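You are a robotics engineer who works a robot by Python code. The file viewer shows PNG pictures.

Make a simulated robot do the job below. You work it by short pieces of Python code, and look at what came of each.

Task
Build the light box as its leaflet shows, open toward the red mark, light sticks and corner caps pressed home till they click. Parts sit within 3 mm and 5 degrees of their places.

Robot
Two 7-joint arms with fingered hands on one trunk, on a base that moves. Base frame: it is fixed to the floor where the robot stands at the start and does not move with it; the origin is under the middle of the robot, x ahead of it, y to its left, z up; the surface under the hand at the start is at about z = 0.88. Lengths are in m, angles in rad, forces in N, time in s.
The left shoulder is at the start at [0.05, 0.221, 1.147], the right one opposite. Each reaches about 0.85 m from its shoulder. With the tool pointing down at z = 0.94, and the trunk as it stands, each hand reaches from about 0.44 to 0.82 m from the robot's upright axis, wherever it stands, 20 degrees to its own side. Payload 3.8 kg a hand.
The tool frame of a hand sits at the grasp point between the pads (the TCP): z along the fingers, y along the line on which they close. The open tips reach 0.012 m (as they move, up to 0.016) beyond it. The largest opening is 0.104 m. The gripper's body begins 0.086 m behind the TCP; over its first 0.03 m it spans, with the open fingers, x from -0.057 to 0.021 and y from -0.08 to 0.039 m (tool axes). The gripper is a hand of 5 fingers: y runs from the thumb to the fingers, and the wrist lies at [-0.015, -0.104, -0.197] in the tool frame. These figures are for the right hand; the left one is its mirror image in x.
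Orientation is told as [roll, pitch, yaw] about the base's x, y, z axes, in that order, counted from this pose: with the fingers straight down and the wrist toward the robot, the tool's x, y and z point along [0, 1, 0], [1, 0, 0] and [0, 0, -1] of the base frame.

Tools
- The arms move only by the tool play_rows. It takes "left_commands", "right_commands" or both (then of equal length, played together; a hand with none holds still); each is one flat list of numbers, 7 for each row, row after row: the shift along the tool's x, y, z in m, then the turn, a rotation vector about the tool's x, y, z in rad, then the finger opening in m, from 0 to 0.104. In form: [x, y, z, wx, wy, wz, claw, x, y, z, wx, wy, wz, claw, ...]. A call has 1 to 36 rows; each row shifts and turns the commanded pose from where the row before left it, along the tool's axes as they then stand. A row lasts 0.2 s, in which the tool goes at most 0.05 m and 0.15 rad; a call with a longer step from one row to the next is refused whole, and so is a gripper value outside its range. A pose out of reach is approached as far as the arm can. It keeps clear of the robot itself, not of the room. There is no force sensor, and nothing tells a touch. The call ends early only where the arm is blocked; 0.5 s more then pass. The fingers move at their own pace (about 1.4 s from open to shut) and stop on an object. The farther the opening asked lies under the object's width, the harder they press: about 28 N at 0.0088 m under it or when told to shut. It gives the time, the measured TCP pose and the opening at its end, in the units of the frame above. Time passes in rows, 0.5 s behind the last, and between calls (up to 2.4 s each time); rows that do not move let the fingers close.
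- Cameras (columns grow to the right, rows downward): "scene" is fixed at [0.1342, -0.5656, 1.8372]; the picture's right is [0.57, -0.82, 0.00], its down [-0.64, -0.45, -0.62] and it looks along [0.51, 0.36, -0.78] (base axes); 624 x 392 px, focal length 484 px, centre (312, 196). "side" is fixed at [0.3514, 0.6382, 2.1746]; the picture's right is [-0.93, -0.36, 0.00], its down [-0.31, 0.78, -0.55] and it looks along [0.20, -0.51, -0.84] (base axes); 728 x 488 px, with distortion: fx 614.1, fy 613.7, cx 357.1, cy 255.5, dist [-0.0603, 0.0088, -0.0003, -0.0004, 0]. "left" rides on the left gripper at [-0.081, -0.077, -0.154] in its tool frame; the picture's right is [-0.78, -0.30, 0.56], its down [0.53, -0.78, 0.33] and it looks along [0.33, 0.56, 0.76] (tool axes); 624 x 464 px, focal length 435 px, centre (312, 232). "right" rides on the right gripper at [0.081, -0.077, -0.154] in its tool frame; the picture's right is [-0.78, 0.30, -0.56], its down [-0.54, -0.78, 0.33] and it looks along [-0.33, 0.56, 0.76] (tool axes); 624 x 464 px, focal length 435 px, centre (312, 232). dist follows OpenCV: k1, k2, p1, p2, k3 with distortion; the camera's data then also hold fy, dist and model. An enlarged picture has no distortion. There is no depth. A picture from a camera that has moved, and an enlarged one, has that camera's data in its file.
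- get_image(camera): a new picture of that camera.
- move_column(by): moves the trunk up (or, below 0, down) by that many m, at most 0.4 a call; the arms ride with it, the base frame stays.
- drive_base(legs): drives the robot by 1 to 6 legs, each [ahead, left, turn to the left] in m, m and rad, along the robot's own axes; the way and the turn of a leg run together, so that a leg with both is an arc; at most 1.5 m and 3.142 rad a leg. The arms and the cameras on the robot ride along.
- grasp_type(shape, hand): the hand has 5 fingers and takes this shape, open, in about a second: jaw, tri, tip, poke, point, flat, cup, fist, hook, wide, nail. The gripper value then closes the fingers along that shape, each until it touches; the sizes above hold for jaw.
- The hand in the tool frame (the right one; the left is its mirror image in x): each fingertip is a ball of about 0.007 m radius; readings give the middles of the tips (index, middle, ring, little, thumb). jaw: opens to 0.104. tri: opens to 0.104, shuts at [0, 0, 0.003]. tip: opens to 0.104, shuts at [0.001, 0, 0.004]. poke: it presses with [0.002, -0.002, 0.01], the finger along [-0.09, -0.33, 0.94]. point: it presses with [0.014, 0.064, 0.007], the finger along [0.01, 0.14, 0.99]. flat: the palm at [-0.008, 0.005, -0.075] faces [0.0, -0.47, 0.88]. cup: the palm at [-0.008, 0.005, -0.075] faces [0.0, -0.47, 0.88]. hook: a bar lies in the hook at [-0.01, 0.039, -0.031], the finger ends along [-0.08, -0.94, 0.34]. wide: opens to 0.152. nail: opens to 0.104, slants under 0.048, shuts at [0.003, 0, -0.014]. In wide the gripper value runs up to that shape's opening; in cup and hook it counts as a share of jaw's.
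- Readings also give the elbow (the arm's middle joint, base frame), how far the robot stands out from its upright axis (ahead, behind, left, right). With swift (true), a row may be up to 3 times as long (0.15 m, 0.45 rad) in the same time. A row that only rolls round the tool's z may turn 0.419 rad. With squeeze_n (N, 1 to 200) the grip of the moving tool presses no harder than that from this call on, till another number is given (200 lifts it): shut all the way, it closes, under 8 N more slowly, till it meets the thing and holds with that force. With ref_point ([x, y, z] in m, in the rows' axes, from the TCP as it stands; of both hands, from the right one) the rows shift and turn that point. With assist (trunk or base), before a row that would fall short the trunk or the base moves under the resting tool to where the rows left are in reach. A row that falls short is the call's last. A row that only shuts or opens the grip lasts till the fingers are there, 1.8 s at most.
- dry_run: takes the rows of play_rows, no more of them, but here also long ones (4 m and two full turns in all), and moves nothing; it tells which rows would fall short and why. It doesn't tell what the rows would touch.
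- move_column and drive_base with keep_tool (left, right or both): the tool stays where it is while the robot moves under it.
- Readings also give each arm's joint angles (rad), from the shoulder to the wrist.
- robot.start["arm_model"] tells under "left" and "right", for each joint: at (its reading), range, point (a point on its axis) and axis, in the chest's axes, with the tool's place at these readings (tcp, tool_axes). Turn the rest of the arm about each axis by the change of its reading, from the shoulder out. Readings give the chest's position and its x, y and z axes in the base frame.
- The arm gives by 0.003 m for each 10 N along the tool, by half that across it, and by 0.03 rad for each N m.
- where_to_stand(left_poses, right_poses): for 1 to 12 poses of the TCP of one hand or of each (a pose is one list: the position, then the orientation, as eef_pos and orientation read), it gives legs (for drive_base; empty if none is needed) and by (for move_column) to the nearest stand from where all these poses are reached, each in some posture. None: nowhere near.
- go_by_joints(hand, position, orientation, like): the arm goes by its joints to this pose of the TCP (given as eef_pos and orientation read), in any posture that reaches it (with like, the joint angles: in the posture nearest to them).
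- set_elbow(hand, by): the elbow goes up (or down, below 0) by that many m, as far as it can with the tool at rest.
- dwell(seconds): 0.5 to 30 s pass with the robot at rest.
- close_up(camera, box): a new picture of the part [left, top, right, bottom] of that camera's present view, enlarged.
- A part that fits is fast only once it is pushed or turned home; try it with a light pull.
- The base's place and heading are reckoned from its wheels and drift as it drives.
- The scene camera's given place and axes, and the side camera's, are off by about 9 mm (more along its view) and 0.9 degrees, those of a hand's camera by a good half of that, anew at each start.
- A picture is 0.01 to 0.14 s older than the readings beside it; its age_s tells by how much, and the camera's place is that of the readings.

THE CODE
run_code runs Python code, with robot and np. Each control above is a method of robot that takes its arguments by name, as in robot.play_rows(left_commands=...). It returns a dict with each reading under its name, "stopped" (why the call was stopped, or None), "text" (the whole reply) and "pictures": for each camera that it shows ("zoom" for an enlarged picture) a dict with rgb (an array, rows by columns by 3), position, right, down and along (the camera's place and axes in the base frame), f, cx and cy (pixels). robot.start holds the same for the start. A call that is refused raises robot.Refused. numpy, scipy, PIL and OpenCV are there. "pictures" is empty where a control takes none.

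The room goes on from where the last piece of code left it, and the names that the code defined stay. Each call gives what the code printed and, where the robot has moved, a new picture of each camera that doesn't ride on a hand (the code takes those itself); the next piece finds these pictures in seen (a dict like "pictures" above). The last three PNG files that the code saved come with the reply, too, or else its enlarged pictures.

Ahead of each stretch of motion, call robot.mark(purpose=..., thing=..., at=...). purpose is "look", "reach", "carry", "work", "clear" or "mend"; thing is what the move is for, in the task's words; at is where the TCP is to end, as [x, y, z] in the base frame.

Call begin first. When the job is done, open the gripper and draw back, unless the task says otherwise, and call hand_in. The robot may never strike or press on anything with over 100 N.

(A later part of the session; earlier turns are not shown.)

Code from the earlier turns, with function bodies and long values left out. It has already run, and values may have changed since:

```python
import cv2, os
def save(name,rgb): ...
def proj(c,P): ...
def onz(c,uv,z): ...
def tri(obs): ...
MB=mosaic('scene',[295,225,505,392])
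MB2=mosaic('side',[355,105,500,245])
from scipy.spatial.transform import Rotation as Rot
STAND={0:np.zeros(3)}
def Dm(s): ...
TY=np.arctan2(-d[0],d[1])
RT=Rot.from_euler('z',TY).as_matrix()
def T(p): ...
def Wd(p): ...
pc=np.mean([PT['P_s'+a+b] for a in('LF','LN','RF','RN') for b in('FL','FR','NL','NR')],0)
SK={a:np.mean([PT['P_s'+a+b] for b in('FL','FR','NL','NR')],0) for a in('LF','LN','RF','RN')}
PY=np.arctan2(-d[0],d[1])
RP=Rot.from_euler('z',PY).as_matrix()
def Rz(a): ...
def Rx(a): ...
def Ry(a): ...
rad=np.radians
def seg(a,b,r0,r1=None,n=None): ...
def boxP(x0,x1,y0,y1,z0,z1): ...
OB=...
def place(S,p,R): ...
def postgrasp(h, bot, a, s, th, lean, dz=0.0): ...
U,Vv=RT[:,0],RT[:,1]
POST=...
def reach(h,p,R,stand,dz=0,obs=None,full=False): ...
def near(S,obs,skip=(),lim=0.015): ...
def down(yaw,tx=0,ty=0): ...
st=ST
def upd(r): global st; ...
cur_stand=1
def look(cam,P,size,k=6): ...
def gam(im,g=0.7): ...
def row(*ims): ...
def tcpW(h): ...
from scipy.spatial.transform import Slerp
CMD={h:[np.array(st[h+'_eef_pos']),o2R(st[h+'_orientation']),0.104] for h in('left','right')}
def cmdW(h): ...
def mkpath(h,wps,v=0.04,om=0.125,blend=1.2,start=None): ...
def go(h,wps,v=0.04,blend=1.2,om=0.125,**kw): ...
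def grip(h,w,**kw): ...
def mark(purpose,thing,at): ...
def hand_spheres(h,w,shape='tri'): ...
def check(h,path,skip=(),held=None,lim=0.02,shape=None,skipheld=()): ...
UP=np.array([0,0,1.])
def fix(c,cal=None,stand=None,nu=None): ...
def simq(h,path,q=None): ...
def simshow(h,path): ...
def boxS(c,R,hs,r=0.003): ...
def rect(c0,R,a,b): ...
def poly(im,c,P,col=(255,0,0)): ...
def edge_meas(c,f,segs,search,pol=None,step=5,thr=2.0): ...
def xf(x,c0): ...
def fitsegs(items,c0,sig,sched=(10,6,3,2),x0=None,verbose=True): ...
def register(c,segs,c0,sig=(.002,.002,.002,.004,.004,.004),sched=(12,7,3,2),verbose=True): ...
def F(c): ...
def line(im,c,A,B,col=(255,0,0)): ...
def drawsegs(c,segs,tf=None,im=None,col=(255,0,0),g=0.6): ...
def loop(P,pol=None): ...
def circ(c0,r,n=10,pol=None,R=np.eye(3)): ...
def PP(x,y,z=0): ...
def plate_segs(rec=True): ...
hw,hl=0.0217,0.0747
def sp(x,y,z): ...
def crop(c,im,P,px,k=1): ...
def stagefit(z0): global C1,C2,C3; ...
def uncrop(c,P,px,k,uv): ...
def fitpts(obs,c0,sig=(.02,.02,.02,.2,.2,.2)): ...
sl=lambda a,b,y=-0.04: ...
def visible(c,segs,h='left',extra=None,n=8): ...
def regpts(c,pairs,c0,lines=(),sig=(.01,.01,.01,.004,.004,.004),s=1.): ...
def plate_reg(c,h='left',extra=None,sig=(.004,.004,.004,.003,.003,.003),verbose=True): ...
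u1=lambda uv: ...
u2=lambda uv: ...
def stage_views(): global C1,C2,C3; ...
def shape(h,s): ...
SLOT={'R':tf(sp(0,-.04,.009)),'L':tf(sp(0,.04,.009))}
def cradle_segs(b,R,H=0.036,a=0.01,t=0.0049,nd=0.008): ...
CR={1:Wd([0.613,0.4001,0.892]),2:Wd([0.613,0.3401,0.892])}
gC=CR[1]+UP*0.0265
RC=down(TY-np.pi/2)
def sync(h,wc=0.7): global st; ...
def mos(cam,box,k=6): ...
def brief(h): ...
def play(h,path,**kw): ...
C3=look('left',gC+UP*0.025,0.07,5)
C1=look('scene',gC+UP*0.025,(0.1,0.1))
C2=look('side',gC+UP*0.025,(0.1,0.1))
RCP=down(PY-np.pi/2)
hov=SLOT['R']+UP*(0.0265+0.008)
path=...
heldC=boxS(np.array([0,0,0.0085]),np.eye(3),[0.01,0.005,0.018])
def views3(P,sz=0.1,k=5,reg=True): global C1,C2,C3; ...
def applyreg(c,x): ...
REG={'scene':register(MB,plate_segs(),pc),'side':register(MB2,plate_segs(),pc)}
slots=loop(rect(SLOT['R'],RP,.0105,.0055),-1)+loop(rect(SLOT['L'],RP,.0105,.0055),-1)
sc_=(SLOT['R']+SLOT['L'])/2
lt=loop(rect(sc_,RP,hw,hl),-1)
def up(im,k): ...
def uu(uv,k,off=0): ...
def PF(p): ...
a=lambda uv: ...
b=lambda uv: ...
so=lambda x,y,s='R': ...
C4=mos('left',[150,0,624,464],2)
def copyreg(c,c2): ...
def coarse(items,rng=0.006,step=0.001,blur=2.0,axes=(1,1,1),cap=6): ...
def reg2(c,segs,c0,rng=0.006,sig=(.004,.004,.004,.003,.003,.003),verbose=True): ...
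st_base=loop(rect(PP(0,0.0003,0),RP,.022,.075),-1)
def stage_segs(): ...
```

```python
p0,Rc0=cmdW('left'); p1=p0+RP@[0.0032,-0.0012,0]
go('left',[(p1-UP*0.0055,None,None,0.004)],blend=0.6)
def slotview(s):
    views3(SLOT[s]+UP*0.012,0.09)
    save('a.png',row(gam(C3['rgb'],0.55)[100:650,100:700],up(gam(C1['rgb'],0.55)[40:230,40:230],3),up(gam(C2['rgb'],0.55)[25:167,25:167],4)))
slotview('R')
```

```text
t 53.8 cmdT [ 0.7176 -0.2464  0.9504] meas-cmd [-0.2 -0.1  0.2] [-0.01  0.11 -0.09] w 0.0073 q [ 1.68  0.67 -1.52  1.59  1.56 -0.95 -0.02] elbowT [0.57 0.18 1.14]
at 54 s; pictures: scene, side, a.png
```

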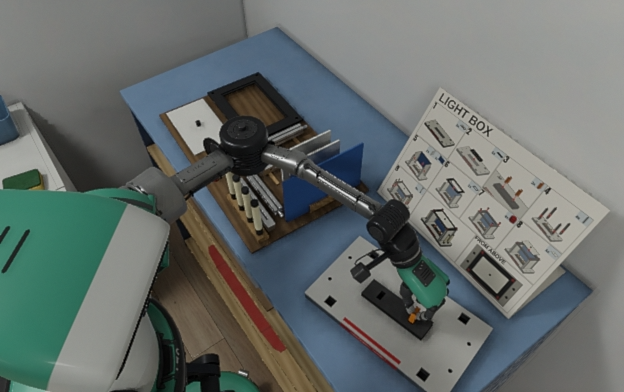

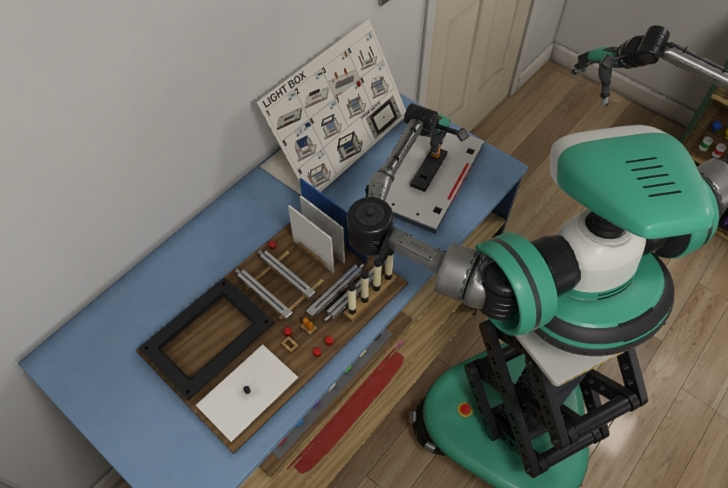

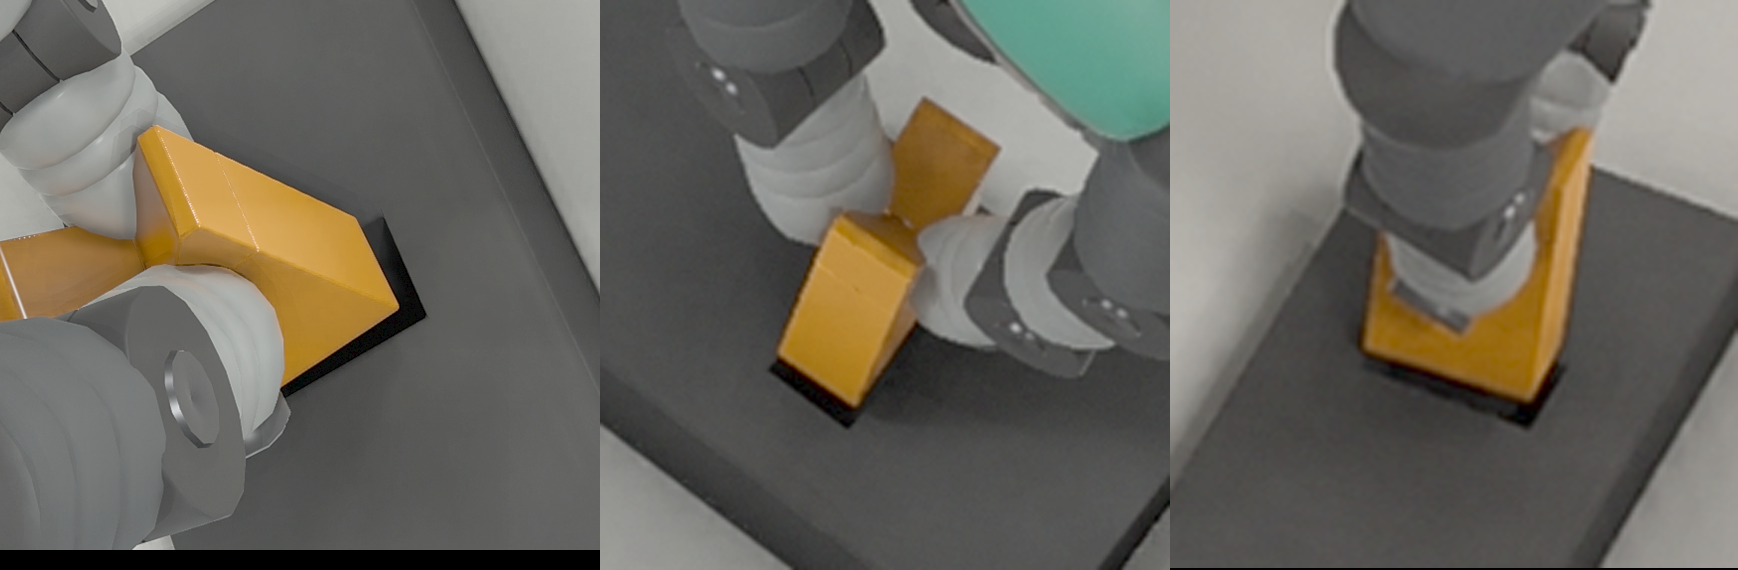

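```python
p0,Rc0=cmdW('left')
go('left',[(p0+RP@[-0.0002,0.0002,0]-UP*0.012,None,None,0.004)],blend=0.6)
slotview('R')
```

```text
t 55.8 cmdT [ 0.7173 -0.2463  0.9384] meas-cmd [-0.1 -0.1  0.9] [-0.06  0.06 -0.12] w 0.0072 q [ 1.66  0.67 -1.53  1.59  1.54 -0.93 -0.02] elbowT [0.57 0.18 1.13]
at 56 s; pictures: scene, side, a.png
```

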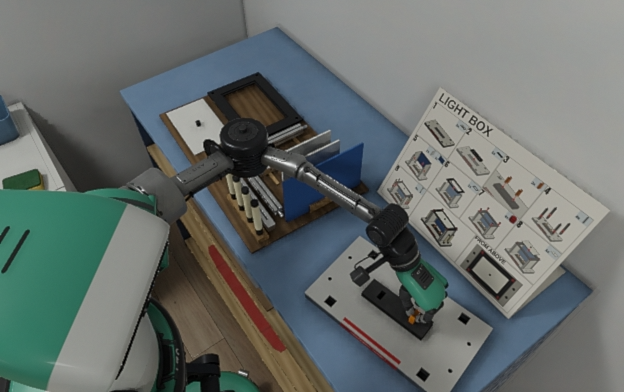

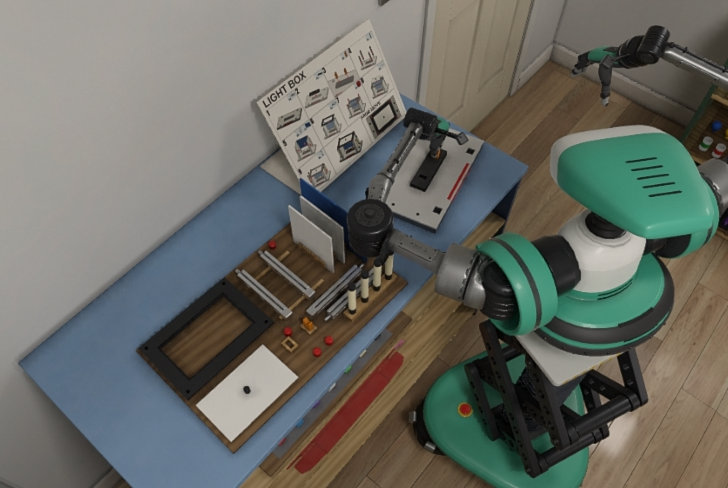

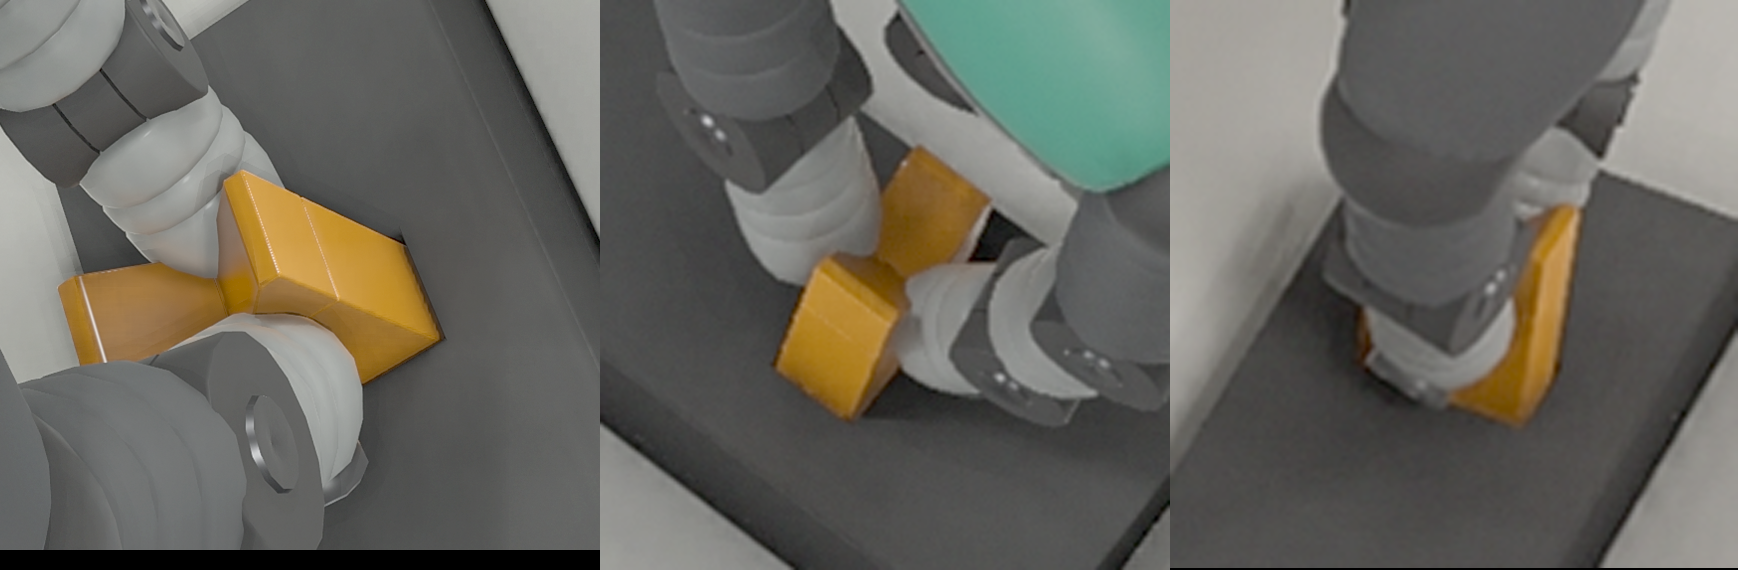

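```python
p0,Rc0=cmdW('left'); pCR=p0.copy()
go('left',[(p0-UP*0.002,None,None,0.003)],blend=0.3)
mark('clear','orange cradle',p0+UP*0.05)
grip('left',0.028)
OB['crR']=boxP(-.01,.01,-.045,-.035,0,.04)
gC=CR[2]+UP*0.0265
path=mkpath('left',[(p0+UP*0.06,Rc0,0.028,0.03),(Wd([0.70,-0.08,1.10]),RCP,0.028),(Wd([0.64,0.29,1.11]),RC,0.028),(gC+UP*0.09,RC,0.028),(gC+UP*0.025,RC,0.028,0.03),(gC,RC,0.028,0.015)],v=0.045)
check('left',path,skip=('cr2','crR')); simshow('left',path)
mark('reach','second orange cradle',gC)
play('left',path)
C3=look('left',gC,0.09,3); C1=look('scene',SLOT['R']+UP*0.01,0.08); C2=look('side',SLOT['R']+UP*0.01,0.08); applyreg(C1,REG['scene']); applyreg(C2,REG['side'])
save('a.png',row(drawsegs(C3,cradle_segs(CR[2],RT),col=(0,0,255),g=0.7),up(drawsegs(C1,cradle_segs(SLOT['R']-UP*0.012,RP),col=(0,0,255)),2.5),up(drawsegs(C2,cradle_segs(SLOT['R']-UP*0.012,RP),col=(0,0,255)),3)))
```

```text
t 56.7 cmdT [ 0.7173 -0.2463  0.9364] meas-cmd [-0.6  0.3  0.9] [-0.03 -0.02 -0.11] w 0.0072 q [ 1.65  0.67 -1.53  1.59  1.53 -0.93 -0.02] elbowT [0.58 0.17 1.14]
t 58.3 cmdT [ 0.7173 -0.2463  0.9364] meas-cmd [-0.6  0.3  1. ] [-0.03 -0.02 -0.12] w 0.0282 q [ 1.65  0.67 -1.53  1.59  1.53 -0.93 -0.02] elbowT [0.58 0.17 1.14]
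24 rows; near: {'stage': (6.8, 0), 'plate': (19.6, 0), 'p3': (8.9, 23), 'c1': (12.6, 23), 'h2': (11.2, 23), 'tray': (15.3, 23)}
sim: err 0.0 arm near {} end q [ 1.78  2.02 -1.7   1.6   2.18 -1.55 -1.64] margins [1.1  0.54 0.87 0.62 0.65 0.13 1.36] elbow end [0.303 0.4   1.136]
t 63.3 cmdT [0.6133 0.3399 0.9182] meas-cmd [-0.1 -0.2  1.9] [ 0.09  0.11 -0.08] w 0.0282 q [ 1.82  2.02 -1.71  1.6   2.17 -1.57 -1.63] elbowT [0.29 0.4  1.13]
at 63 s; pictures: scene, side, a.png
```

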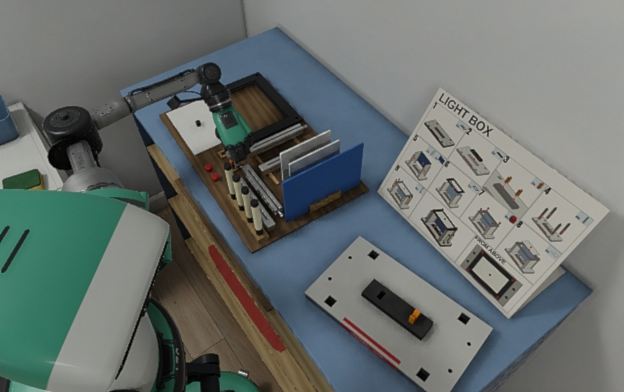

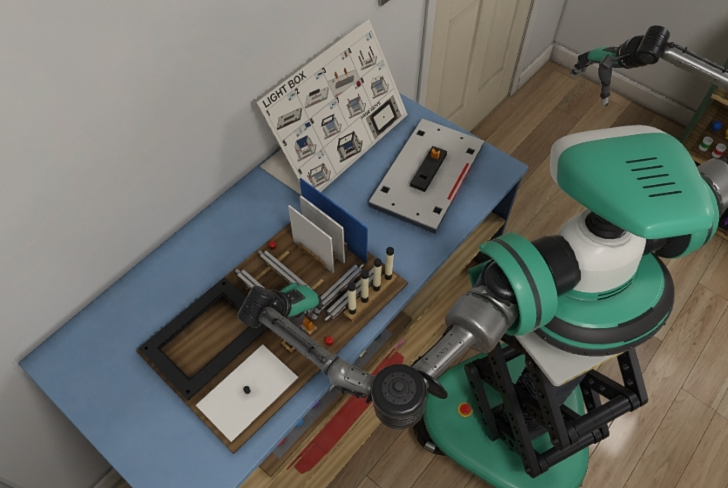

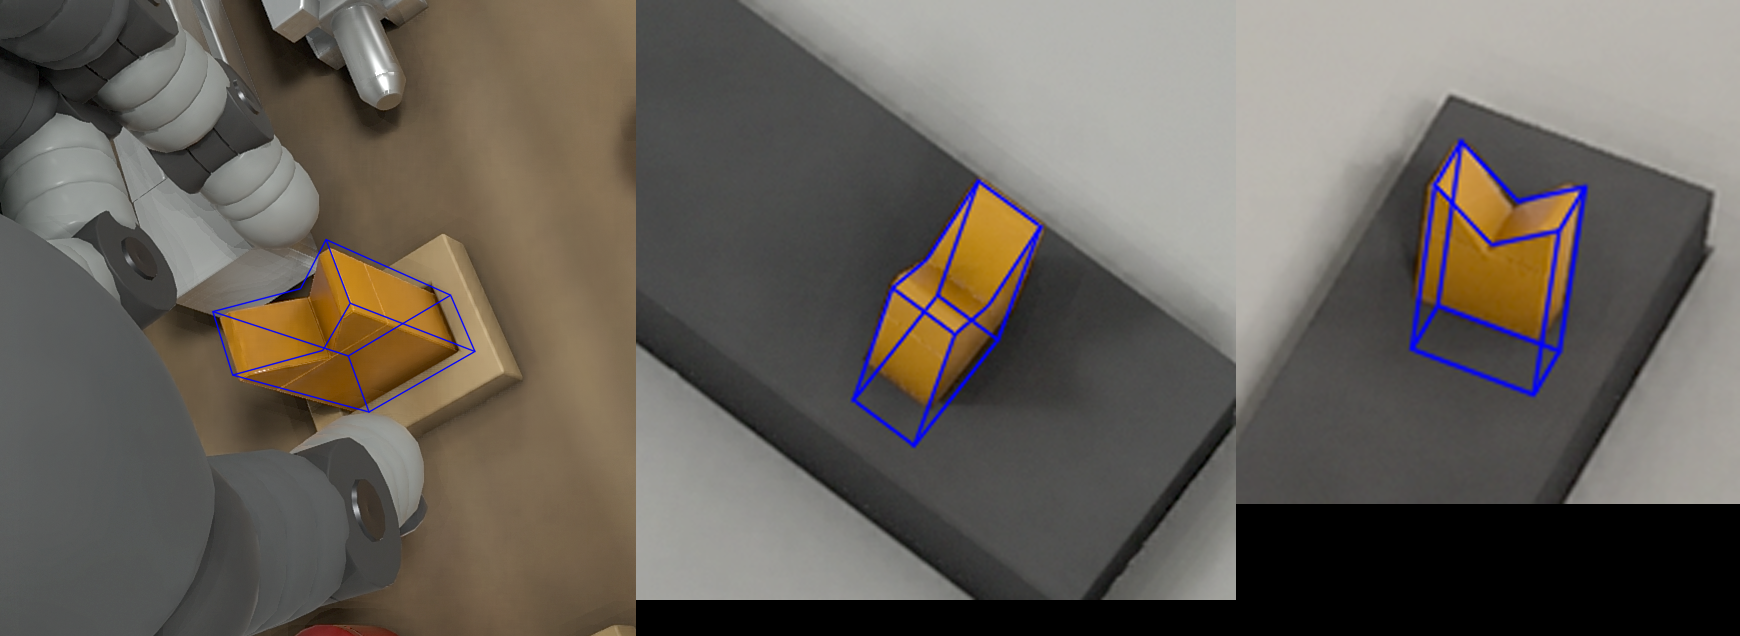

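```python
grip('left',0.0)
assert 0.004<st['left_grip_width']<0.012
OB.pop('cr2',None)
hov=pCR+(SLOT['L']-SLOT['R'])+UP*0.014
path=mkpath('left',[(gC+UP*0.02,RC,0,0.012),(gC+UP*0.10,RC,0),(Wd([0.65,0.28,1.11]),RC,0),(Wd([0.69,-0.05,1.11]),RCP,0),(hov+UP*0.07,RCP,0),(hov,RCP,0,0.02)],v=0.045)
check('left',path,held=heldC); simshow('left',path)
mark('carry','second orange cradle',hov-UP*0.016)
play('left',path); slotview('L')
```

```text
t 65.6 cmdT [0.6133 0.3399 0.9182] meas-cmd [-0.1  0.1  2.6] [ 0.05  0.02 -0.07] w 0.0058 q [ 1.82  2.02 -1.71  1.6   2.17 -1.57 -1.64] elbowT [0.29 0.4  1.13]
23 rows; near: {'h2': (9.8, 0), 'p3': (12.6, 0), 'tray': (16.4, 0), 'held-h2': (-5.7, 0), 'held-tray': (0.9, 0), 'held-table': (7.4, 0), 'held-p3': (16.5, 0), 'held-stage': (4.5, 22), 'held-plate': (17.2, 22), 'stage': (20.0, 22)}
sim: err 0.0 arm near {} end q [ 1.66  0.94 -1.5   1.85  1.57 -0.96 -0.04] margins [1.08 0.54 0.85 0.62 0.66 0.13 1.37] elbow end [0.558 0.24  1.139]
t 70.4 cmdT [ 0.6962 -0.1691  0.9523] meas-cmd [-1.1 -0.7  0.2] [0.01 0.23 0.12] w 0.0058 q [ 1.66  0.94 -1.5   1.85  1.57 -0.96 -0.04] elbowT [0.55 0.25 1.14]
at 70 s; pictures: scene, side, a.png
```

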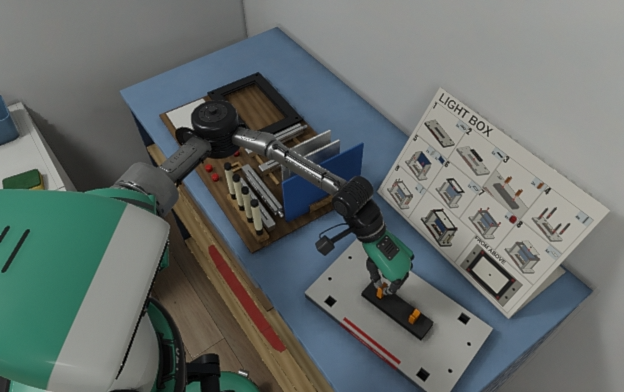

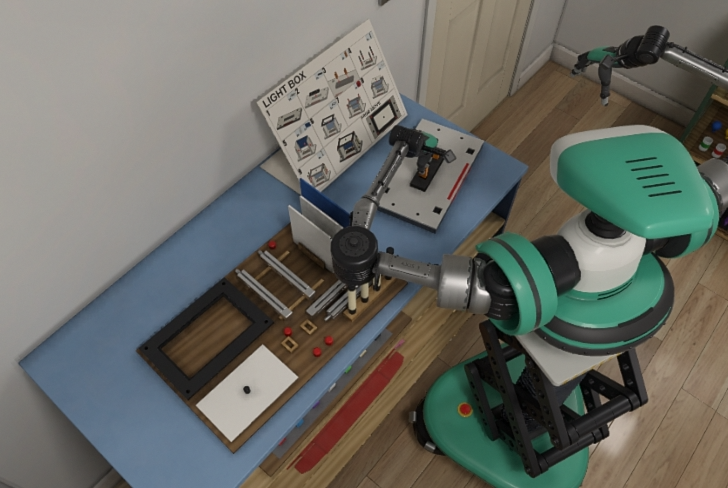

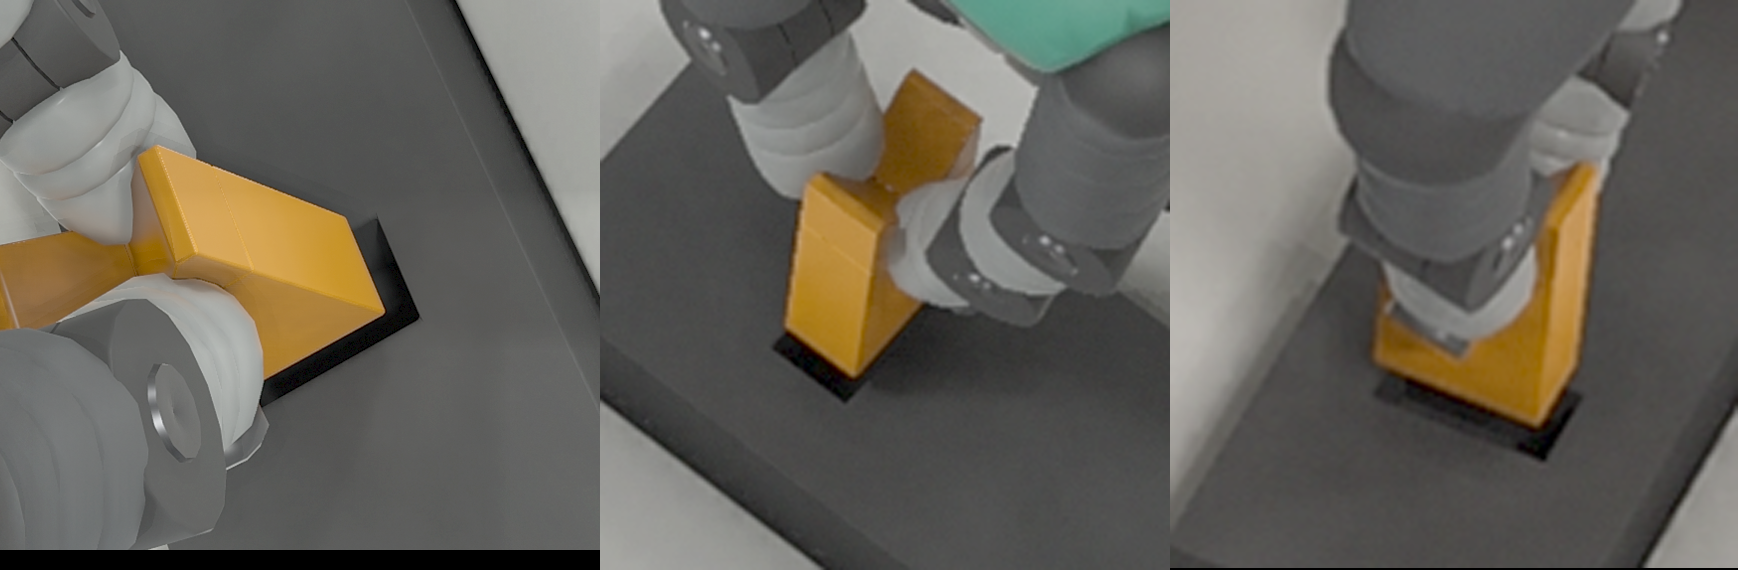

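```python
def diffsolve(obs):
    """obs: (picture, zoom of my view, 3D place of the fixed mark, pixel of the part's mark, pixel of the fixed mark, nominal offset of part mark from fixed mark)"""
    A=[];bb=[]
    for c,k,P,up_,uf,nom in obs:
        f=F(c); u0=proj(f,P)[0]; J=np.stack([(proj(f,P+e*1e-3)[0]-u0)/1e-3 for e in RP.T],1); s=np.linalg.norm(J,2); wgt=min(1,s/6000)**0.5/s*1000
        A.append(J*wgt); bb.append(((np.array(up_,float)-uf)/k-J@np.array(nom,float))*wgt)
    A=np.vstack(A); bb=np.concatenate(bb); x=np.linalg.lstsq(A,bb,rcond=None)[0]; print('offset (plate axes, mm)',(x*1000).round(2),'res',(A@x-bb).round(2)); return x
i_=lambda x,y:[-x*.0006,-y*.0006,0]
d=diffsolve([(C3,1,so(-1,1,'L'),(384,312),(420,317),i_(-1,1)),(C3,1,so(-1,-1,'L'),(347,218),(377,217),i_(-1,-1)),(C1,3,so(-1,1,'L'),(786,329),(773,347),i_(-1,1)),(C1,3,so(-1,-1,'L'),(856,378),(847,401),i_(-1,-1)),
 (C2,4,so(-1,1,'L'),(1538,427),(1546,460),i_(-1,1)),(C2,4,so(1,1,'L'),(1373,359),(1372,393),i_(1,1)),(C2,4,so(-1,-1,'L'),(1578,367),(1583,397),i_(-1,-1))])
```

```text
offset (plate axes, mm) [ 0.8  -0.23  4.07] res [ 0.02 -0.32 -0.02  0.05  0.26 -0.16 -0.07 -0.25  0.18 -0.05  0.23  0.27 -0.31  0.25]
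at 70 s; pictures: none, as the robot has not moved
```

```python
p0,Rc0=cmdW('left'); p1=p0+RP@[-0.0008,0.0002,0]
go('left',[(p1-UP*0.001,None,None,0.002),(p1-UP*0.0155,None,None,0.004)],blend=0.6)
slotview('L')
OB['crL']=boxP(-.01,.01,.035,.045,0,.037); OB['crR']=boxP(-.01,.01,-.045,-.035,0,.037)
def stand_now():
    x,y,h=st['robot x, y, heading']; R,t=Dm(STAND[cur_stand]); p=R@[x,y,0]+t; return np.array([p[0],p[1],h+STAND[cur_stand][2]])
SN=stand_now(); print('stand',T([SN[0],SN[1],0]),np.degrees(SN[2]-TY))
def placefrom(n,p,R,sock,k,depth=0.018):
    """hand pose that stands post n (gripped at p,R) in the socket; the face that was on top looks back along approach k"""
    bot,a=POST[n]; f=RP@Rz(k*np.pi/2)@[1,0,0]; A=np.stack([a,-UP,np.cross(a,-UP)],1); B=np.stack([UP,f,np.cross(UP,f)],1); M=B@A.T
    return SK[sock]-UP*depth+M@(p-bot),M@R
PO={'P'+k:(SK[k]+[0,0,0.085],RP,np.array([0.0097,0.0097,0.085])) for k in SK}
def big(): return {k:OB[k] for k in('table','blue','w1','w2','s1','s2','s3','s4','plate','leaflet','crL','crR') if k in OB}
for n,s,th,ln,dz in[('p3',0.07,5,15,0.0025),('p3',0.08,0,15,0.0025),('p3',0.075,10,15,0.003),('p3',0.075,10,12,0.003),('p3',0.07,10,20,0.004),('p1',0.125,20,0,0),('p2',0.125,20,10,0),('p2',0.135,25,10,0)]:
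    p,R=postgrasp('left',*POST[n],s,rad(th),rad(ln),dz)
    print(n,s,th,ln,near(place(hand_spheres('left',0.026),p,R),OB,skip=(n,'table'),lim=0.02),np.round(reach('left',p,R,SN,0,big())[0],2))
    for sock in('RF','RN','LF'):
        pp,RR=placefrom(n,p,R,sock,-1); print('    ',sock,near(place(hand_spheres('left',0.03),pp,RR),{**OB,**PO},skip=('P'+sock,),lim=0.025),np.round(reach('left',pp,RR,SN,0,big())[0],2))
```

```text
t 72.0 cmdT [ 0.6954 -0.1691  0.9368] meas-cmd [ 0.5 -1.1  0.5] [-0.1   0.17  0.14] w 0.0058 q [ 1.63  0.94 -1.52  1.85  1.55 -0.93 -0.04] elbowT [0.54 0.25 1.14]
stand [ 0.1672 -0.0815  0.    ] -20.95083055777356
p3 0.07 5 15 {'tray': -1.5, 'p4': -0.5, 'p2': 5.3, 'railN': 7.5, 's1': 16.3} 0.26
     RF {'PLF': -12.6, 'crL': 1.5, 'stage': 1.7, 'plate': 1.8, 'table': 24.2} 0.1
     RN {'PLN': -12.9, 'stage': -7.5, 'plate': 1.1, 'crR': 5.7, 'table': 24.1} 0.17
     LF {'blue': -46.7, 'w2': -7.1, 'p3': 4.9, 'plate': 6.1, 'p4': 9.8, 's4': 15.1, 'tray': 19.1, 's3': 20.1, 'rack': 20.6, 'w1': 22.9, 'table': 24.2} -0.4
p3 0.08 0 15 {'tray': -1.0, 'p4': -0.5, 'railN': 7.6, 'p2': 9.2, 's1': 15.5} 0.27
     RF {'PLF': -12.4, 'plate': -5.0, 'stage': -4.2, 'crL': 0.5, 'table': 18.1} 0.02
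     RN {'PLN': -12.8, 'stage': -5.7, 'plate': 1.0, 'crR': 5.6, 'table': 18.1} 0.1
     LF {'blue': -47.2, 'w2': -6.8, 'p3': -1.6, 'p4': 3.7, 'plate': 11.4, 'tray': 11.6, 's4': 15.1, 'rack': 17.7, 'table': 18.1, 's3': 20.3, 'w1': 23.4} -0.4
p3 0.075 10 15 {'tray': -1.5, 'p4': -0.5, 'railN': 7.5, 'w1': 9.0, 'p2': 10.7, 's1': 16.6, 's2': 19.7} 0.23
     RF {'PLF': -12.3, 'crL': 11.6, 'plate': 15.6, 'stage': 20.4} 0.26
     RN {'PLN': -12.6, 'stage': 2.5, 'crR': 6.7, 'plate': 12.5} 0.33
     LF {'blue': -47.2, 'w2': -6.7, 's4': 14.9, 'plate': 15.6, 's3': 20.1, 'w1': 23.4} -0.4
p3 0.075 10 12 {'p4': -0.7, 'tray': -0.5, 'railN': 8.7, 'w1': 9.8, 'p2': 10.7, 's1': 11.8, 's2': 14.2} 0.19
     RF {'PLF': -0.9, 'crL': 4.3, 'plate': 14.5, 'stage': 18.9} 0.27
     RN {'PLN': -1.2, 'stage': 4.8, 'crR': 11.0, 'plate': 12.5} 0.35
     LF {'blue': -46.2, 's4': 4.7, 'w2': 4.9, 's3': 13.4, 'plate': 14.6} -0.39
p3 0.07 10 20 {'tray': -2.1, 'p4': 0.2, 'p2': 5.9, 'railN': 6.2, 'w1': 12.7} 0.3
     RF {'PLF': -31.7, 'plate': 11.2, 'crL': 20.4, 'stage': 21.9} 0.25
     RN {'PLN': -32.0, 'stage': -3.7, 'crR': -1.9, 'plate': 7.5} 0.28
     LF {'blue': -37.7, 'w2': -25.9, 'w1': 8.0, 'plate': 11.2, 'p3': 20.2} -0.31
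p1 0.125 20 0 {'railF': 0.5, 'frR': 2.7, 'tray': 7.2} 0.37
     RF {'PLN': -7.4} 0.19
     RN {} 0.37
     LF {'s4': 5.4, 'blue': 9.4} 0.12
p2 0.125 20 10 {'railF': -2.4, 'tray': 3.8, 'w1': 12.3} 0.39
     RF {'PLF': 8.9, 'PLN': 19.8} 0.22
     RN {'PLN': 8.6} 0.34
     LF {'blue': -18.1, 's4': 16.4, 'w2': 24.1} -0.11
p2 0.135 25 10 {'railF': -4.2, 'tray': 3.4, 'w1': 18.4} 0.41
     RF {'PLF': 13.7, 'PLN': 22.2} 0.38
     RN {'PLN': 13.3} 0.29
     LF {'blue': 8.0} 0.15
at 72 s; pictures: scene, side, a.png
```

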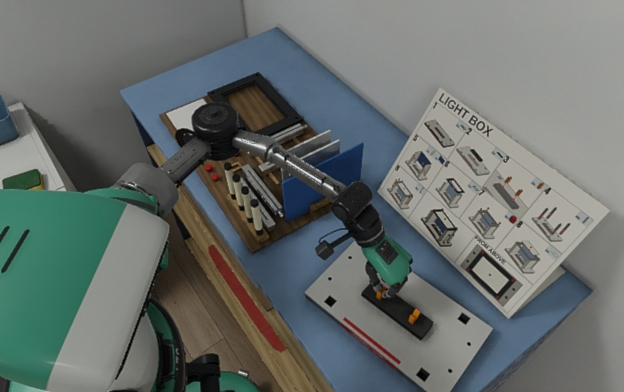

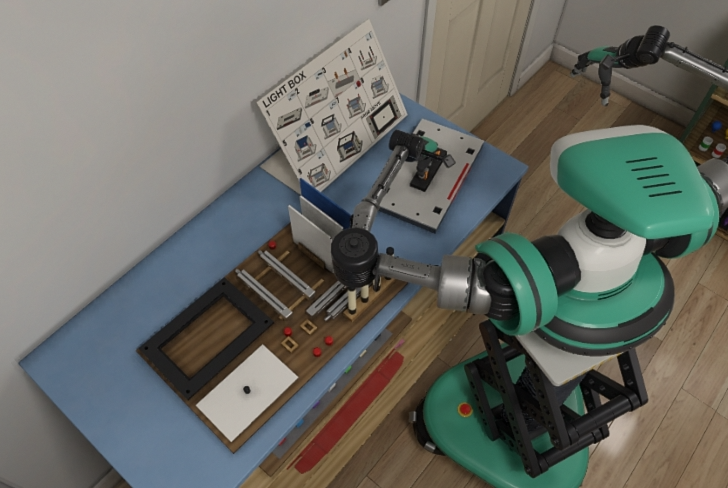

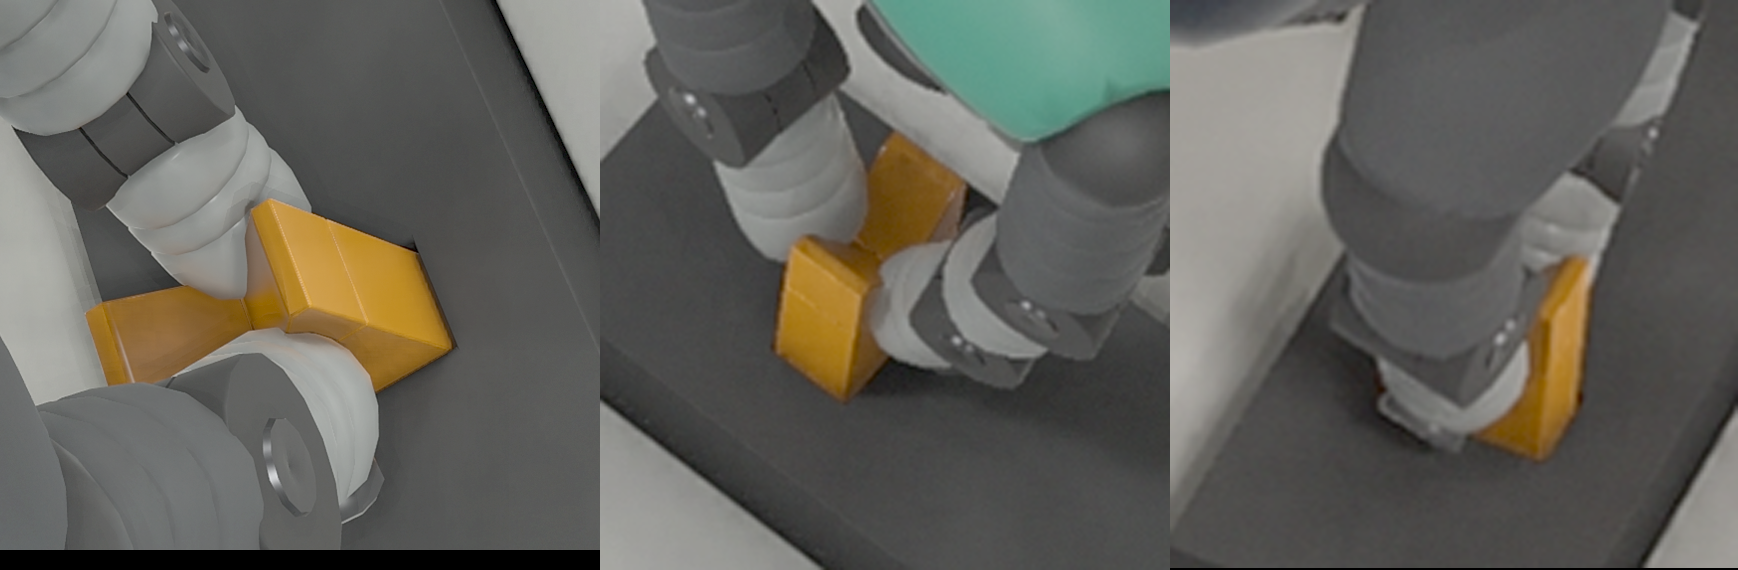

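```python
def postS(n,p,R):
    bot,a=POST[n]; S=np.vstack([seg(bot+a*0.008,bot+a*0.16,0.0125),seg(bot+a*0.168,bot+a*0.184,0.004)]); return np.c_[(S[:,:3]-p)@R,S[:,3]]
g1,R1=postgrasp('left',*POST['p1'],0.115,rad(22),0,0.001)
p0,Rc0=cmdW('left'); st0=(p0,Rc0,0.028)
pathA=mkpath('left',[(p0+UP*0.07,Rc0,0.04,0.03),(Wd([0.70,-0.03,1.12]),down(TY-0.3),0.07),(Wd([0.73,0.27,1.13]),down(TY+1.2),0.095),(g1+UP*0.11,R1,0.1)],v=0.045,om=0.135,start=st0)
check('left',pathA,skip=('crL','stage')); simshow('left',pathA)
pathB=mkpath('left',[(g1+UP*0.03,R1,0.03),(g1,R1,0.028,0.015)],v=0.018,start=pathA[-1]); check('left',pathB,skip=('p1',),shape='tri')
pp,RR=placefrom('p1',g1,R1,'RN',-1,depth=-0.008); Rm=Slerp([0,1],Rot.from_matrix([R1,RR]))
pathC=mkpath('left',[(g1+UP*0.03,R1,0,0.015),(g1+UP*0.17,R1,0),(Wd([0.73,0.22,1.2]),Rm(0.3).as_matrix(),0),(Wd([0.68,-0.10,1.2]),Rm(0.85).as_matrix(),0),(pp+UP*0.07,RR,0),(pp,RR,0,0.02)],v=0.045,om=0.135,start=pathB[-1])
check('left',pathC,skip=('p1',),held=postS('p1',g1,R1),skipheld=('p1','railN','railF','tray','table'),shape='tri'); simshow('left',pathA+pathB+pathC)
print(np.array([o[0] for o in simq('left',pathA+pathB+pathC)])[::4].round(2))
```

```text
28 rows; near: {}
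sim: err 0.0548 arm near {} end q [ 2.21  1.17 -2.12  1.09  1.17 -2.01  1.53] margins [0.7  1.1  0.44 0.39 1.24 0.   1.43] elbow end [0.509 0.302 1.2  ]
9 rows; near: {'frR': (2.4, 8), 'railF': (8.4, 8), 'tray': (8.1, 8), 'table': (14.6, 8)}
30 rows; near: {'frR': (3.3, 0), 'railF': (9.0, 0), 'tray': (9.2, 0), 'table': (15.8, 0), 'held-c1': (14.2, 0), 'held-frR': (19.2, 0), 'held-frN': (19.3, 0), 'held-frF': (19.5, 0), 'held-plate': (3.5, 29)}
sim: err 0.0548 arm near {'w1': (26.7, 36)} end q [ 1.76  0.56 -1.79  2.1   0.21 -1.25  3.  ] margins [0.   0.95 0.1  0.15 1.24 0.   0.  ] elbow end [0.589 0.133 1.155]
[[ 1.64  0.94 -1.51  1.85  1.55 -0.94 -0.04]
 [ 1.8   1.01 -1.45  1.92  1.57 -1.1   0.19]
 [ 1.96  1.16 -1.42  2.07  1.42 -1.36  0.71]
 [ 2.07  1.27 -1.41  2.12  1.34 -1.66  1.08]
 [ 2.1   1.4  -1.43  2.09  1.22 -1.91  1.32]
 [ 2.16  1.47 -1.5   1.93  1.08 -2.01  1.51]
 [ 2.26  1.35 -1.88  1.49  1.04 -2.01  1.57]
 [ 2.23  1.16 -2.15  1.1   1.18 -2.01  1.54]
 [ 2.1   1.18 -2.17  1.12  1.23 -1.91  1.63]
 [ 2.01  1.17 -2.18  1.11  1.27 -1.82  1.68]
 [ 2.14  1.18 -2.16  1.12  1.22 -1.94  1.61]
 [ 2.68  1.15 -2.38  1.28  1.32 -2.01  1.55]
 [ 2.97  1.26 -2.25  1.72  1.53 -2.01  1.78]
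 [ 2.94  1.33 -2.14  2.13  1.56 -1.6   2.09]
 [ 2.79  1.14 -2.15  2.36  1.2  -1.09  2.54]
 [ 2.24  0.66 -1.93  2.21  0.6  -1.15  3.  ]
 [ 1.82  0.55 -1.79  2.1   0.26 -1.25  3.  ]]
at 72 s; pictures: none, as the robot has not moved
```

```python
def sols(h,p,R,stand=None,dz=0,thr=0.03,obs=None):
    sc,Q,E=reach(h,p,R,SN if stand is None else stand,dz,obs or big(),full=True)
    if Q is None: print('  none'); return
    for b_ in range(4):
        ii=[i for i in range(60*b_,60*b_+60) if sc[i]>thr]
        for i in ii[::max(1,len(ii)//4)]: print('  ',b_,round(float(sc[i]),2),Q[i].round(2),T(E[i]).round(2))
print('pick'); sols('left',g1,R1); print('above pick'); sols('left',g1+UP*0.17,R1)
for sock in('RN','RF'):
    print(sock); sols('left',*placefrom('p1',g1,R1,sock,-1,0))
print('RN k0'); sols('left',*placefrom('p1',g1,R1,'RN',0,0))
```

```text
pick
   0 0.04 [ 1.53  1.2  -1.44  1.09  0.95 -1.97  1.59] [0.51 0.3  1.13]
   0 0.18 [ 1.97  1.16 -2.12  1.09  1.25 -1.83  1.67] [0.52 0.3  1.17]
   0 0.05 [ 2.19  0.34  2.51  1.09  2.81 -1.16  1.34] [0.57 0.12 1.25]
   0 0.28 [ 1.81  0.07  1.87  1.09 -2.56 -1.21  0.91] [0.58 0.05 1.17]
   0 0.2 [ 1.64  0.05  1.62  1.09 -2.25 -1.31  0.79] [0.58 0.04 1.13]
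   1 0.04 [ 1.53  1.2  -1.44  1.09 -2.19  1.97 -1.55] [0.51 0.3  1.13]
   1 0.09 [ 2.17  1.09 -2.47  1.09 -1.71  1.73 -1.45] [0.52 0.29 1.19]
   1 0.37 [ 2.02  0.18  2.2   1.09  0.13  1.14 -2.02] [0.58 0.08 1.22]
   1 0.26 [ 1.76  0.06  1.79  1.09  0.68  1.24 -2.27] [0.58 0.05 1.15]
   2 0.09 [-1.06  2.01  0.83  1.09  1.34 -1.78  1.68] [0.52 0.29 1.18]
   2 0.24 [-0.91  2.1   0.52  1.09  1.53 -1.68  1.7 ] [0.52 0.28 1.2 ]
   2 0.33 [-0.83  2.21  0.28  1.09  1.71 -1.58  1.69] [0.53 0.26 1.23]
   2 0.24 [-0.79  2.32  0.08  1.09  1.89 -1.48  1.67] [0.54 0.24 1.24]
   2 0.13 [-0.8   2.44 -0.09  1.09  2.08 -1.39  1.63] [0.54 0.22 1.25]
   3 0.09 [-1.06  2.01  0.83  1.09 -1.8   1.78 -1.46] [0.52 0.29 1.18]
   3 0.24 [-0.91  2.1   0.52  1.09 -1.61  1.68 -1.45] [0.52 0.28 1.2 ]
   3 0.33 [-0.83  2.21  0.28  1.09 -1.43  1.58 -1.45] [0.53 0.26 1.23]
   3 0.24 [-0.79  2.32  0.08  1.09 -1.25  1.48 -1.47] [0.54 0.24 1.24]
   3 0.13 [-0.8   2.44 -0.09  1.09 -1.06  1.39 -1.52] [0.54 0.22 1.25]
above pick
   0 0.09 [ 2.48  0.32  2.47  0.99  2.68 -1.45  1.19] [0.53 0.14 1.32]
   0 0.27 [ 2.02  0.08  1.64  0.99 -2.6  -1.47  0.73] [0.57 0.06 1.23]
   0 0.41 [ 1.81  0.1   1.3   0.99 -2.22 -1.6   0.59] [0.58 0.06 1.18]
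   0 0.24 [ 1.62  0.19  0.96  0.99 -1.85 -1.76  0.51] [0.59 0.08 1.14]
   0 0.06 [ 1.47  0.34  0.64  0.99 -1.48 -1.95  0.49] [0.58 0.12 1.1 ]
   1 0.09 [ 2.48  0.32  2.47  0.99 -0.46  1.45 -1.95] [0.53 0.14 1.32]
   1 0.5 [ 2.28  0.15  2.07  0.99  0.05  1.4  -2.18] [0.55 0.08 1.29]
   1 0.48 [ 2.02  0.08  1.64  0.99  0.55  1.47 -2.41] [0.57 0.06 1.23]
   1 0.37 [ 1.76  0.12  1.21  0.99  1.02  1.64 -2.58] [0.58 0.06 1.17]
   1 0.15 [ 1.54  0.26  0.8   0.99  1.47  1.86 -2.65] [0.59 0.1  1.12]
   2 0.05 [-0.6   2.18  0.51  0.99  1.47 -1.96  1.47] [0.51 0.27 1.26]
   2 0.15 [-0.53  2.27  0.28  0.99  1.66 -1.86  1.47] [0.51 0.26 1.28]
   2 0.19 [-0.5   2.38  0.08  0.99  1.84 -1.77  1.45] [0.51 0.24 1.3 ]
   2 0.08 [-0.5   2.48 -0.1   0.99  2.02 -1.68  1.42] [0.51 0.22 1.31]
   3 0.05 [-0.6   2.18  0.51  0.99 -1.67  1.96 -1.68] [0.51 0.27 1.26]
   3 0.15 [-0.53  2.27  0.28  0.99 -1.48  1.86 -1.67] [0.51 0.26 1.28]
   3 0.19 [-0.5   2.38  0.08  0.99 -1.3   1.77 -1.69] [0.51 0.24 1.3 ]
   3 0.08 [-0.5   2.48 -0.1   0.99 -1.12  1.68 -1.73] [0.51 0.22 1.31]
RN
   0 0.1 [ 0.32 -0.23 -0.5   2.08 -0.35 -1.09  1.47] [0.34 0.   0.88]
   0 0.34 [ 0.48  0.01 -0.62  2.08 -0.28 -1.17  1.74] [0.4  0.05 0.88]
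   0 0.1 [ 1.51  0.57 -1.56  2.08  0.11 -1.27  2.81] [0.58 0.14 1.09]
   0 0.16 [ 2.21  0.36 -2.22  2.08  0.32 -1.13 -2.85] [0.56 0.09 1.26]
   0 0.15 [ 2.42  0.16 -2.41  2.08  0.37 -1.05 -2.57] [0.52 0.05 1.32]
   1 0.07 [ 0.32 -0.23 -0.5   2.08  2.8   1.09 -1.67] [0.34 0.   0.88]
   1 0.04 [ 2.21  0.36 -2.22  2.08 -2.82  1.13  0.29] [0.56 0.09 1.26]
   1 0.08 [ 2.36  0.23 -2.35  2.08 -2.78  1.08  0.48] [0.54 0.06 1.3 ]
   1 0.1 [ 2.48  0.09 -2.46  2.08 -2.76  1.02  0.66] [0.51 0.03 1.33]
RF
   0 0.12 [ 0.6  -0.2  -0.15  1.75 -0.   -0.98  1.22] [ 0.42 -0.01  0.9 ]
   0 0.11 [ 1.49  0.7  -1.47  1.75  0.22 -0.83  2.64] [0.57 0.18 1.1 ]
   0 0.16 [ 1.71  0.7  -1.74  1.75  0.23 -0.79  2.84] [0.58 0.17 1.14]
   0 0.1 [ 2.17  0.51 -2.32  1.75  0.19 -0.71 -2.9 ] [0.57 0.13 1.25]
   0 0.07 [ 2.29  0.38 -2.49  1.75  0.15 -0.69 -2.66] [0.56 0.11 1.28]
   0 0.12 [ 0.59 -0.28 -0.09  1.75 -0.02 -0.98  1.13] [ 0.4  -0.02  0.91]
RN k0
  none
at 72 s; pictures: none, as the robot has not moved
```

```python
def postgrasp(h,bot,a,s,th,lean,dz=0.0,rev=False):
    sg=(1 if h=='right' else -1)*(-1 if rev else 1); x=a*sg; z=np.array([0,0,-1.]); R=np.stack([x,np.cross(z,x),z],1)
    R=R@Rx(lean)@Ry(-th*sg)
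    return bot+a*s+[0,0,dz]-R@[0,0,0.0035],R
def best_in_branch(p,R,dz,stand=None):
    sc,Q,E=reach('left',p,R,SN if stand is None else stand,dz,big(),full=True)
    if Q is None: return 'none'
    ok=(np.arange(240)<60)&(Q[:,2]<-0.3)&(Q[:,1]>0.2)&(Q[:,0]>0.3); sc=np.where(ok,sc,-9); i=sc.argmax(); g=E[sc>0.1,2]
    return '%5.2f q7 %5.2f q6 %5.2f elb %s'%(sc[i],Q[i,6],Q[i,5],('%.2f-%.2f'%(g.min(),g.max()) if len(g) else '-'))
for dz in(0,0.08,0.15):
    print('dz',dz)
    for n,s,th,ln,rev,sock,k in[('p1',0.115,15,0,False,'RN',-1),('p1',0.145,10,0,True,'RN',0),('p2',0.145,10,0,True,'RF',0),('p3',0.075,10,14,False,'RF',-1),('p4',0.152,20,0,True,'LF',0)]:
        p,R=postgrasp('left',*POST[n],s,rad(th),rad(ln),0.001,rev); pp,RR=placefrom(n,p,R,sock,k)
        print(' ',n,rev,sock,'| pick',best_in_branch(p,R,dz),'| up',best_in_branch(p+UP*0.08,R,dz),'| place',best_in_branch(pp,RR,dz))
        if dz==0: print('      ',near(place(hand_spheres('left',0.026),p,R),OB,skip=(n,'table'),lim=0.02),near(place(hand_spheres('left',0.03),pp,RR),{**OB,**PO},skip=('P'+sock,),lim=0.025))
```

```text
dz 0
  p1 False RN | pick  0.23 q7  1.79 q6 -1.77 elb 1.14-1.19 | up  0.12 q7  1.70 q6 -1.89 elb 1.21-1.21 | place  0.31 q7 -2.69 q6 -1.22 elb 1.19-1.28
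       {'frR': 3.7, 'railF': 8.6, 'tray': 9.2} {}
  p1 True RN | pick none | up none | place -9.00 q7 -0.98 q6 -0.88 elb -
       {'frR': 3.6, 'railF': 3.7, 'tray': 8.8, 'frF': 14.6} {}
  p2 True RF | pick none | up none | place  0.69 q7  0.28 q6 -1.24 elb 1.09-1.23
       {'railF': 3.7, 'tray': 8.8, 'c4': 11.7} {'PRN': 9.9}
  p3 False RF | pick -9.00 q7 -0.24 q6 -2.08 elb - | up -9.00 q7 -0.30 q6 -2.35 elb - | place  0.26 q7 -2.21 q6 -0.58 elb 1.14-1.19
       {'tray': -2.7, 'p4': -0.5, 'railN': 6.9, 'w1': 9.1, 'p2': 10.7, 's1': 13.5, 's2': 16.8} {'PLF': -8.6, 'crL': 8.6, 'plate': 15.4, 'stage': 19.3}
  p4 True LF | pick -9.00 q7 -0.02 q6 -1.70 elb - | up -9.00 q7  0.12 q6 -1.98 elb - | place  0.11 q7 -0.09 q6 -1.22 elb 0.91-1.24
       {'p3': -6.6, 'tray': -0.5, 'holder': 0.5, 's1': 9.1} {'PLN': 13.8}
dz 0.08
  p1 False RN | pick  0.36 q7  1.85 q6 -1.65 elb 1.13-1.24 | up  0.23 q7  1.79 q6 -1.77 elb 1.22-1.27 | place  0.57 q7  2.25 q6 -0.84 elb 0.96-1.27
  p1 True RN | pick none | up none | place -9.00 q7 -0.78 q6 -0.70 elb -
  p2 True RF | pick none | up none | place  0.73 q7  0.30 q6 -1.22 elb 1.09-1.24
  p3 False RF | pick -9.00 q7 -0.18 q6 -1.80 elb - | up -9.00 q7 -0.24 q6 -2.08 elb - | place  0.29 q7 -2.24 q6 -0.55 elb 0.98-1.21
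  p4 True LF | pick -9.00 q7 -0.14 q6 -1.41 elb - | up -9.00 q7 -0.02 q6 -1.70 elb - | place  0.17 q7 -0.48 q6 -1.07 elb 1.01-1.28
dz 0.15
  p1 False RN | pick  0.43 q7  1.85 q6 -1.57 elb 1.14-1.28 | up  0.34 q7  1.84 q6 -1.66 elb 1.22-1.32 | place  0.59 q7  2.41 q6 -0.67 elb 1.02-1.27
  p1 True RN | pick none | up none | place -9.00 q7 -0.52 q6 -0.56 elb -
  p2 True RF | pick none | up none | place  0.69 q7  0.26 q6 -1.13 elb 1.09-1.25
  p3 False RF | pick -9.00 q7 -0.13 q6 -1.56 elb - | up -9.00 q7 -0.19 q6 -1.83 elb - | place  0.29 q7 -2.19 q6 -0.38 elb 1.04-1.23
  p4 True LF | pick -9.00 q7 -0.23 q6 -1.17 elb - | up -9.00 q7 -0.13 q6 -1.45 elb - | place  0.28 q7 -0.15 q6 -0.96 elb 1.10-1.33
at 72 s; pictures: none, as the robot has not moved
```

```python
p0,Rc0=cmdW('left')
mark('clear','second orange cradle',p0+UP*0.12)
grip('left',0.03)
z0={h:np.array(st[h+'_eef_pos']) for h in CMD}; c0=np.array(st['chest position'])
r=upd(robot.move_column(by=0.12)); print(r['text'])
for h in CMD: print(h,np.array(st[h+'_eef_pos'])-z0[h]); CMD[h][0]=CMD[h][0]+UP*0.12
sync('left'); brief('left')
```

```text
t 73.6 cmdT [ 0.6954 -0.1691  0.9368] meas-cmd [-0.5 -1.   0.1] [0.01 0.18 0.16] w 0.0301 q [ 1.63  0.94 -1.52  1.84  1.55 -0.93 -0.04] elbowT [0.54 0.25 1.14]
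time_s: 75.7
left_eef_pos: [0.5882, -0.4002, 1.0554]
left_orientation: [-0.006, 0.001, -1.65]
left_grip_width: 0.03
left_shape: tip
left_fingertips: [[-0.0002, 0.0221, 0.0037], [0.0087, -0.003, -0.0472], [0.0247, -0.007, -0.0555], [0.0364, -0.008, -0.0621], [0.0008, -0.0225, 0.0033]]
left_joint angles: [1.094, 0.768, -0.967, 1.707, 1.335, -1.199, -0.154]
left_elbow: [0.5635, 0.0195, 1.173]
right_eef_pos: [0.2592, -0.6604, 1.2477]
right_orientation: [-0.002, 0.006, -0.719]
right_grip_width: 0.1039
right_shape: jaw
right_fingertips: [[0.0062, 0.0585, 0.0024], [-0.0113, 0.0591, 0.0041], [-0.0283, 0.0591, 0.0], [-0.043, 0.0565, -0.0188], [-0.0002, -0.0585, 0.0014]]
right_joint angles: [-0.024, 2.023, 0.393, 2.03, 1.742, -1.108, 0.658]
right_elbow: [-0.1482, -0.5348, 1.4117]
trunk travel left (down, up): [-0.345, 0.111]
robot x, y, heading: [0.1229, -0.1349, -0.718]
stands out: [0.586, 0.375, 0.485, 0.558]
chest position: [0.1113, -0.1243, 1.2746]
chest axes: [[0.7519, -0.6584, -0.0343], [0.6588, 0.7523, 0.0001], [0.0257, -0.0227, 0.9994]]
left [-0.     -0.0005  0.1186]
right [ 0.0003 -0.0003  0.1182]
t 75.7 cmdT [ 0.6954 -0.1691  1.0568] meas-cmd [-0.7 -0.7 -0.1] [0.08 0.41 0.04] w 0.03 q [ 1.09  0.77 -0.97  1.71  1.34 -1.2  -0.15] elbowT [0.52 0.23 1.17]
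at 76 s; pictures: scene, side
```

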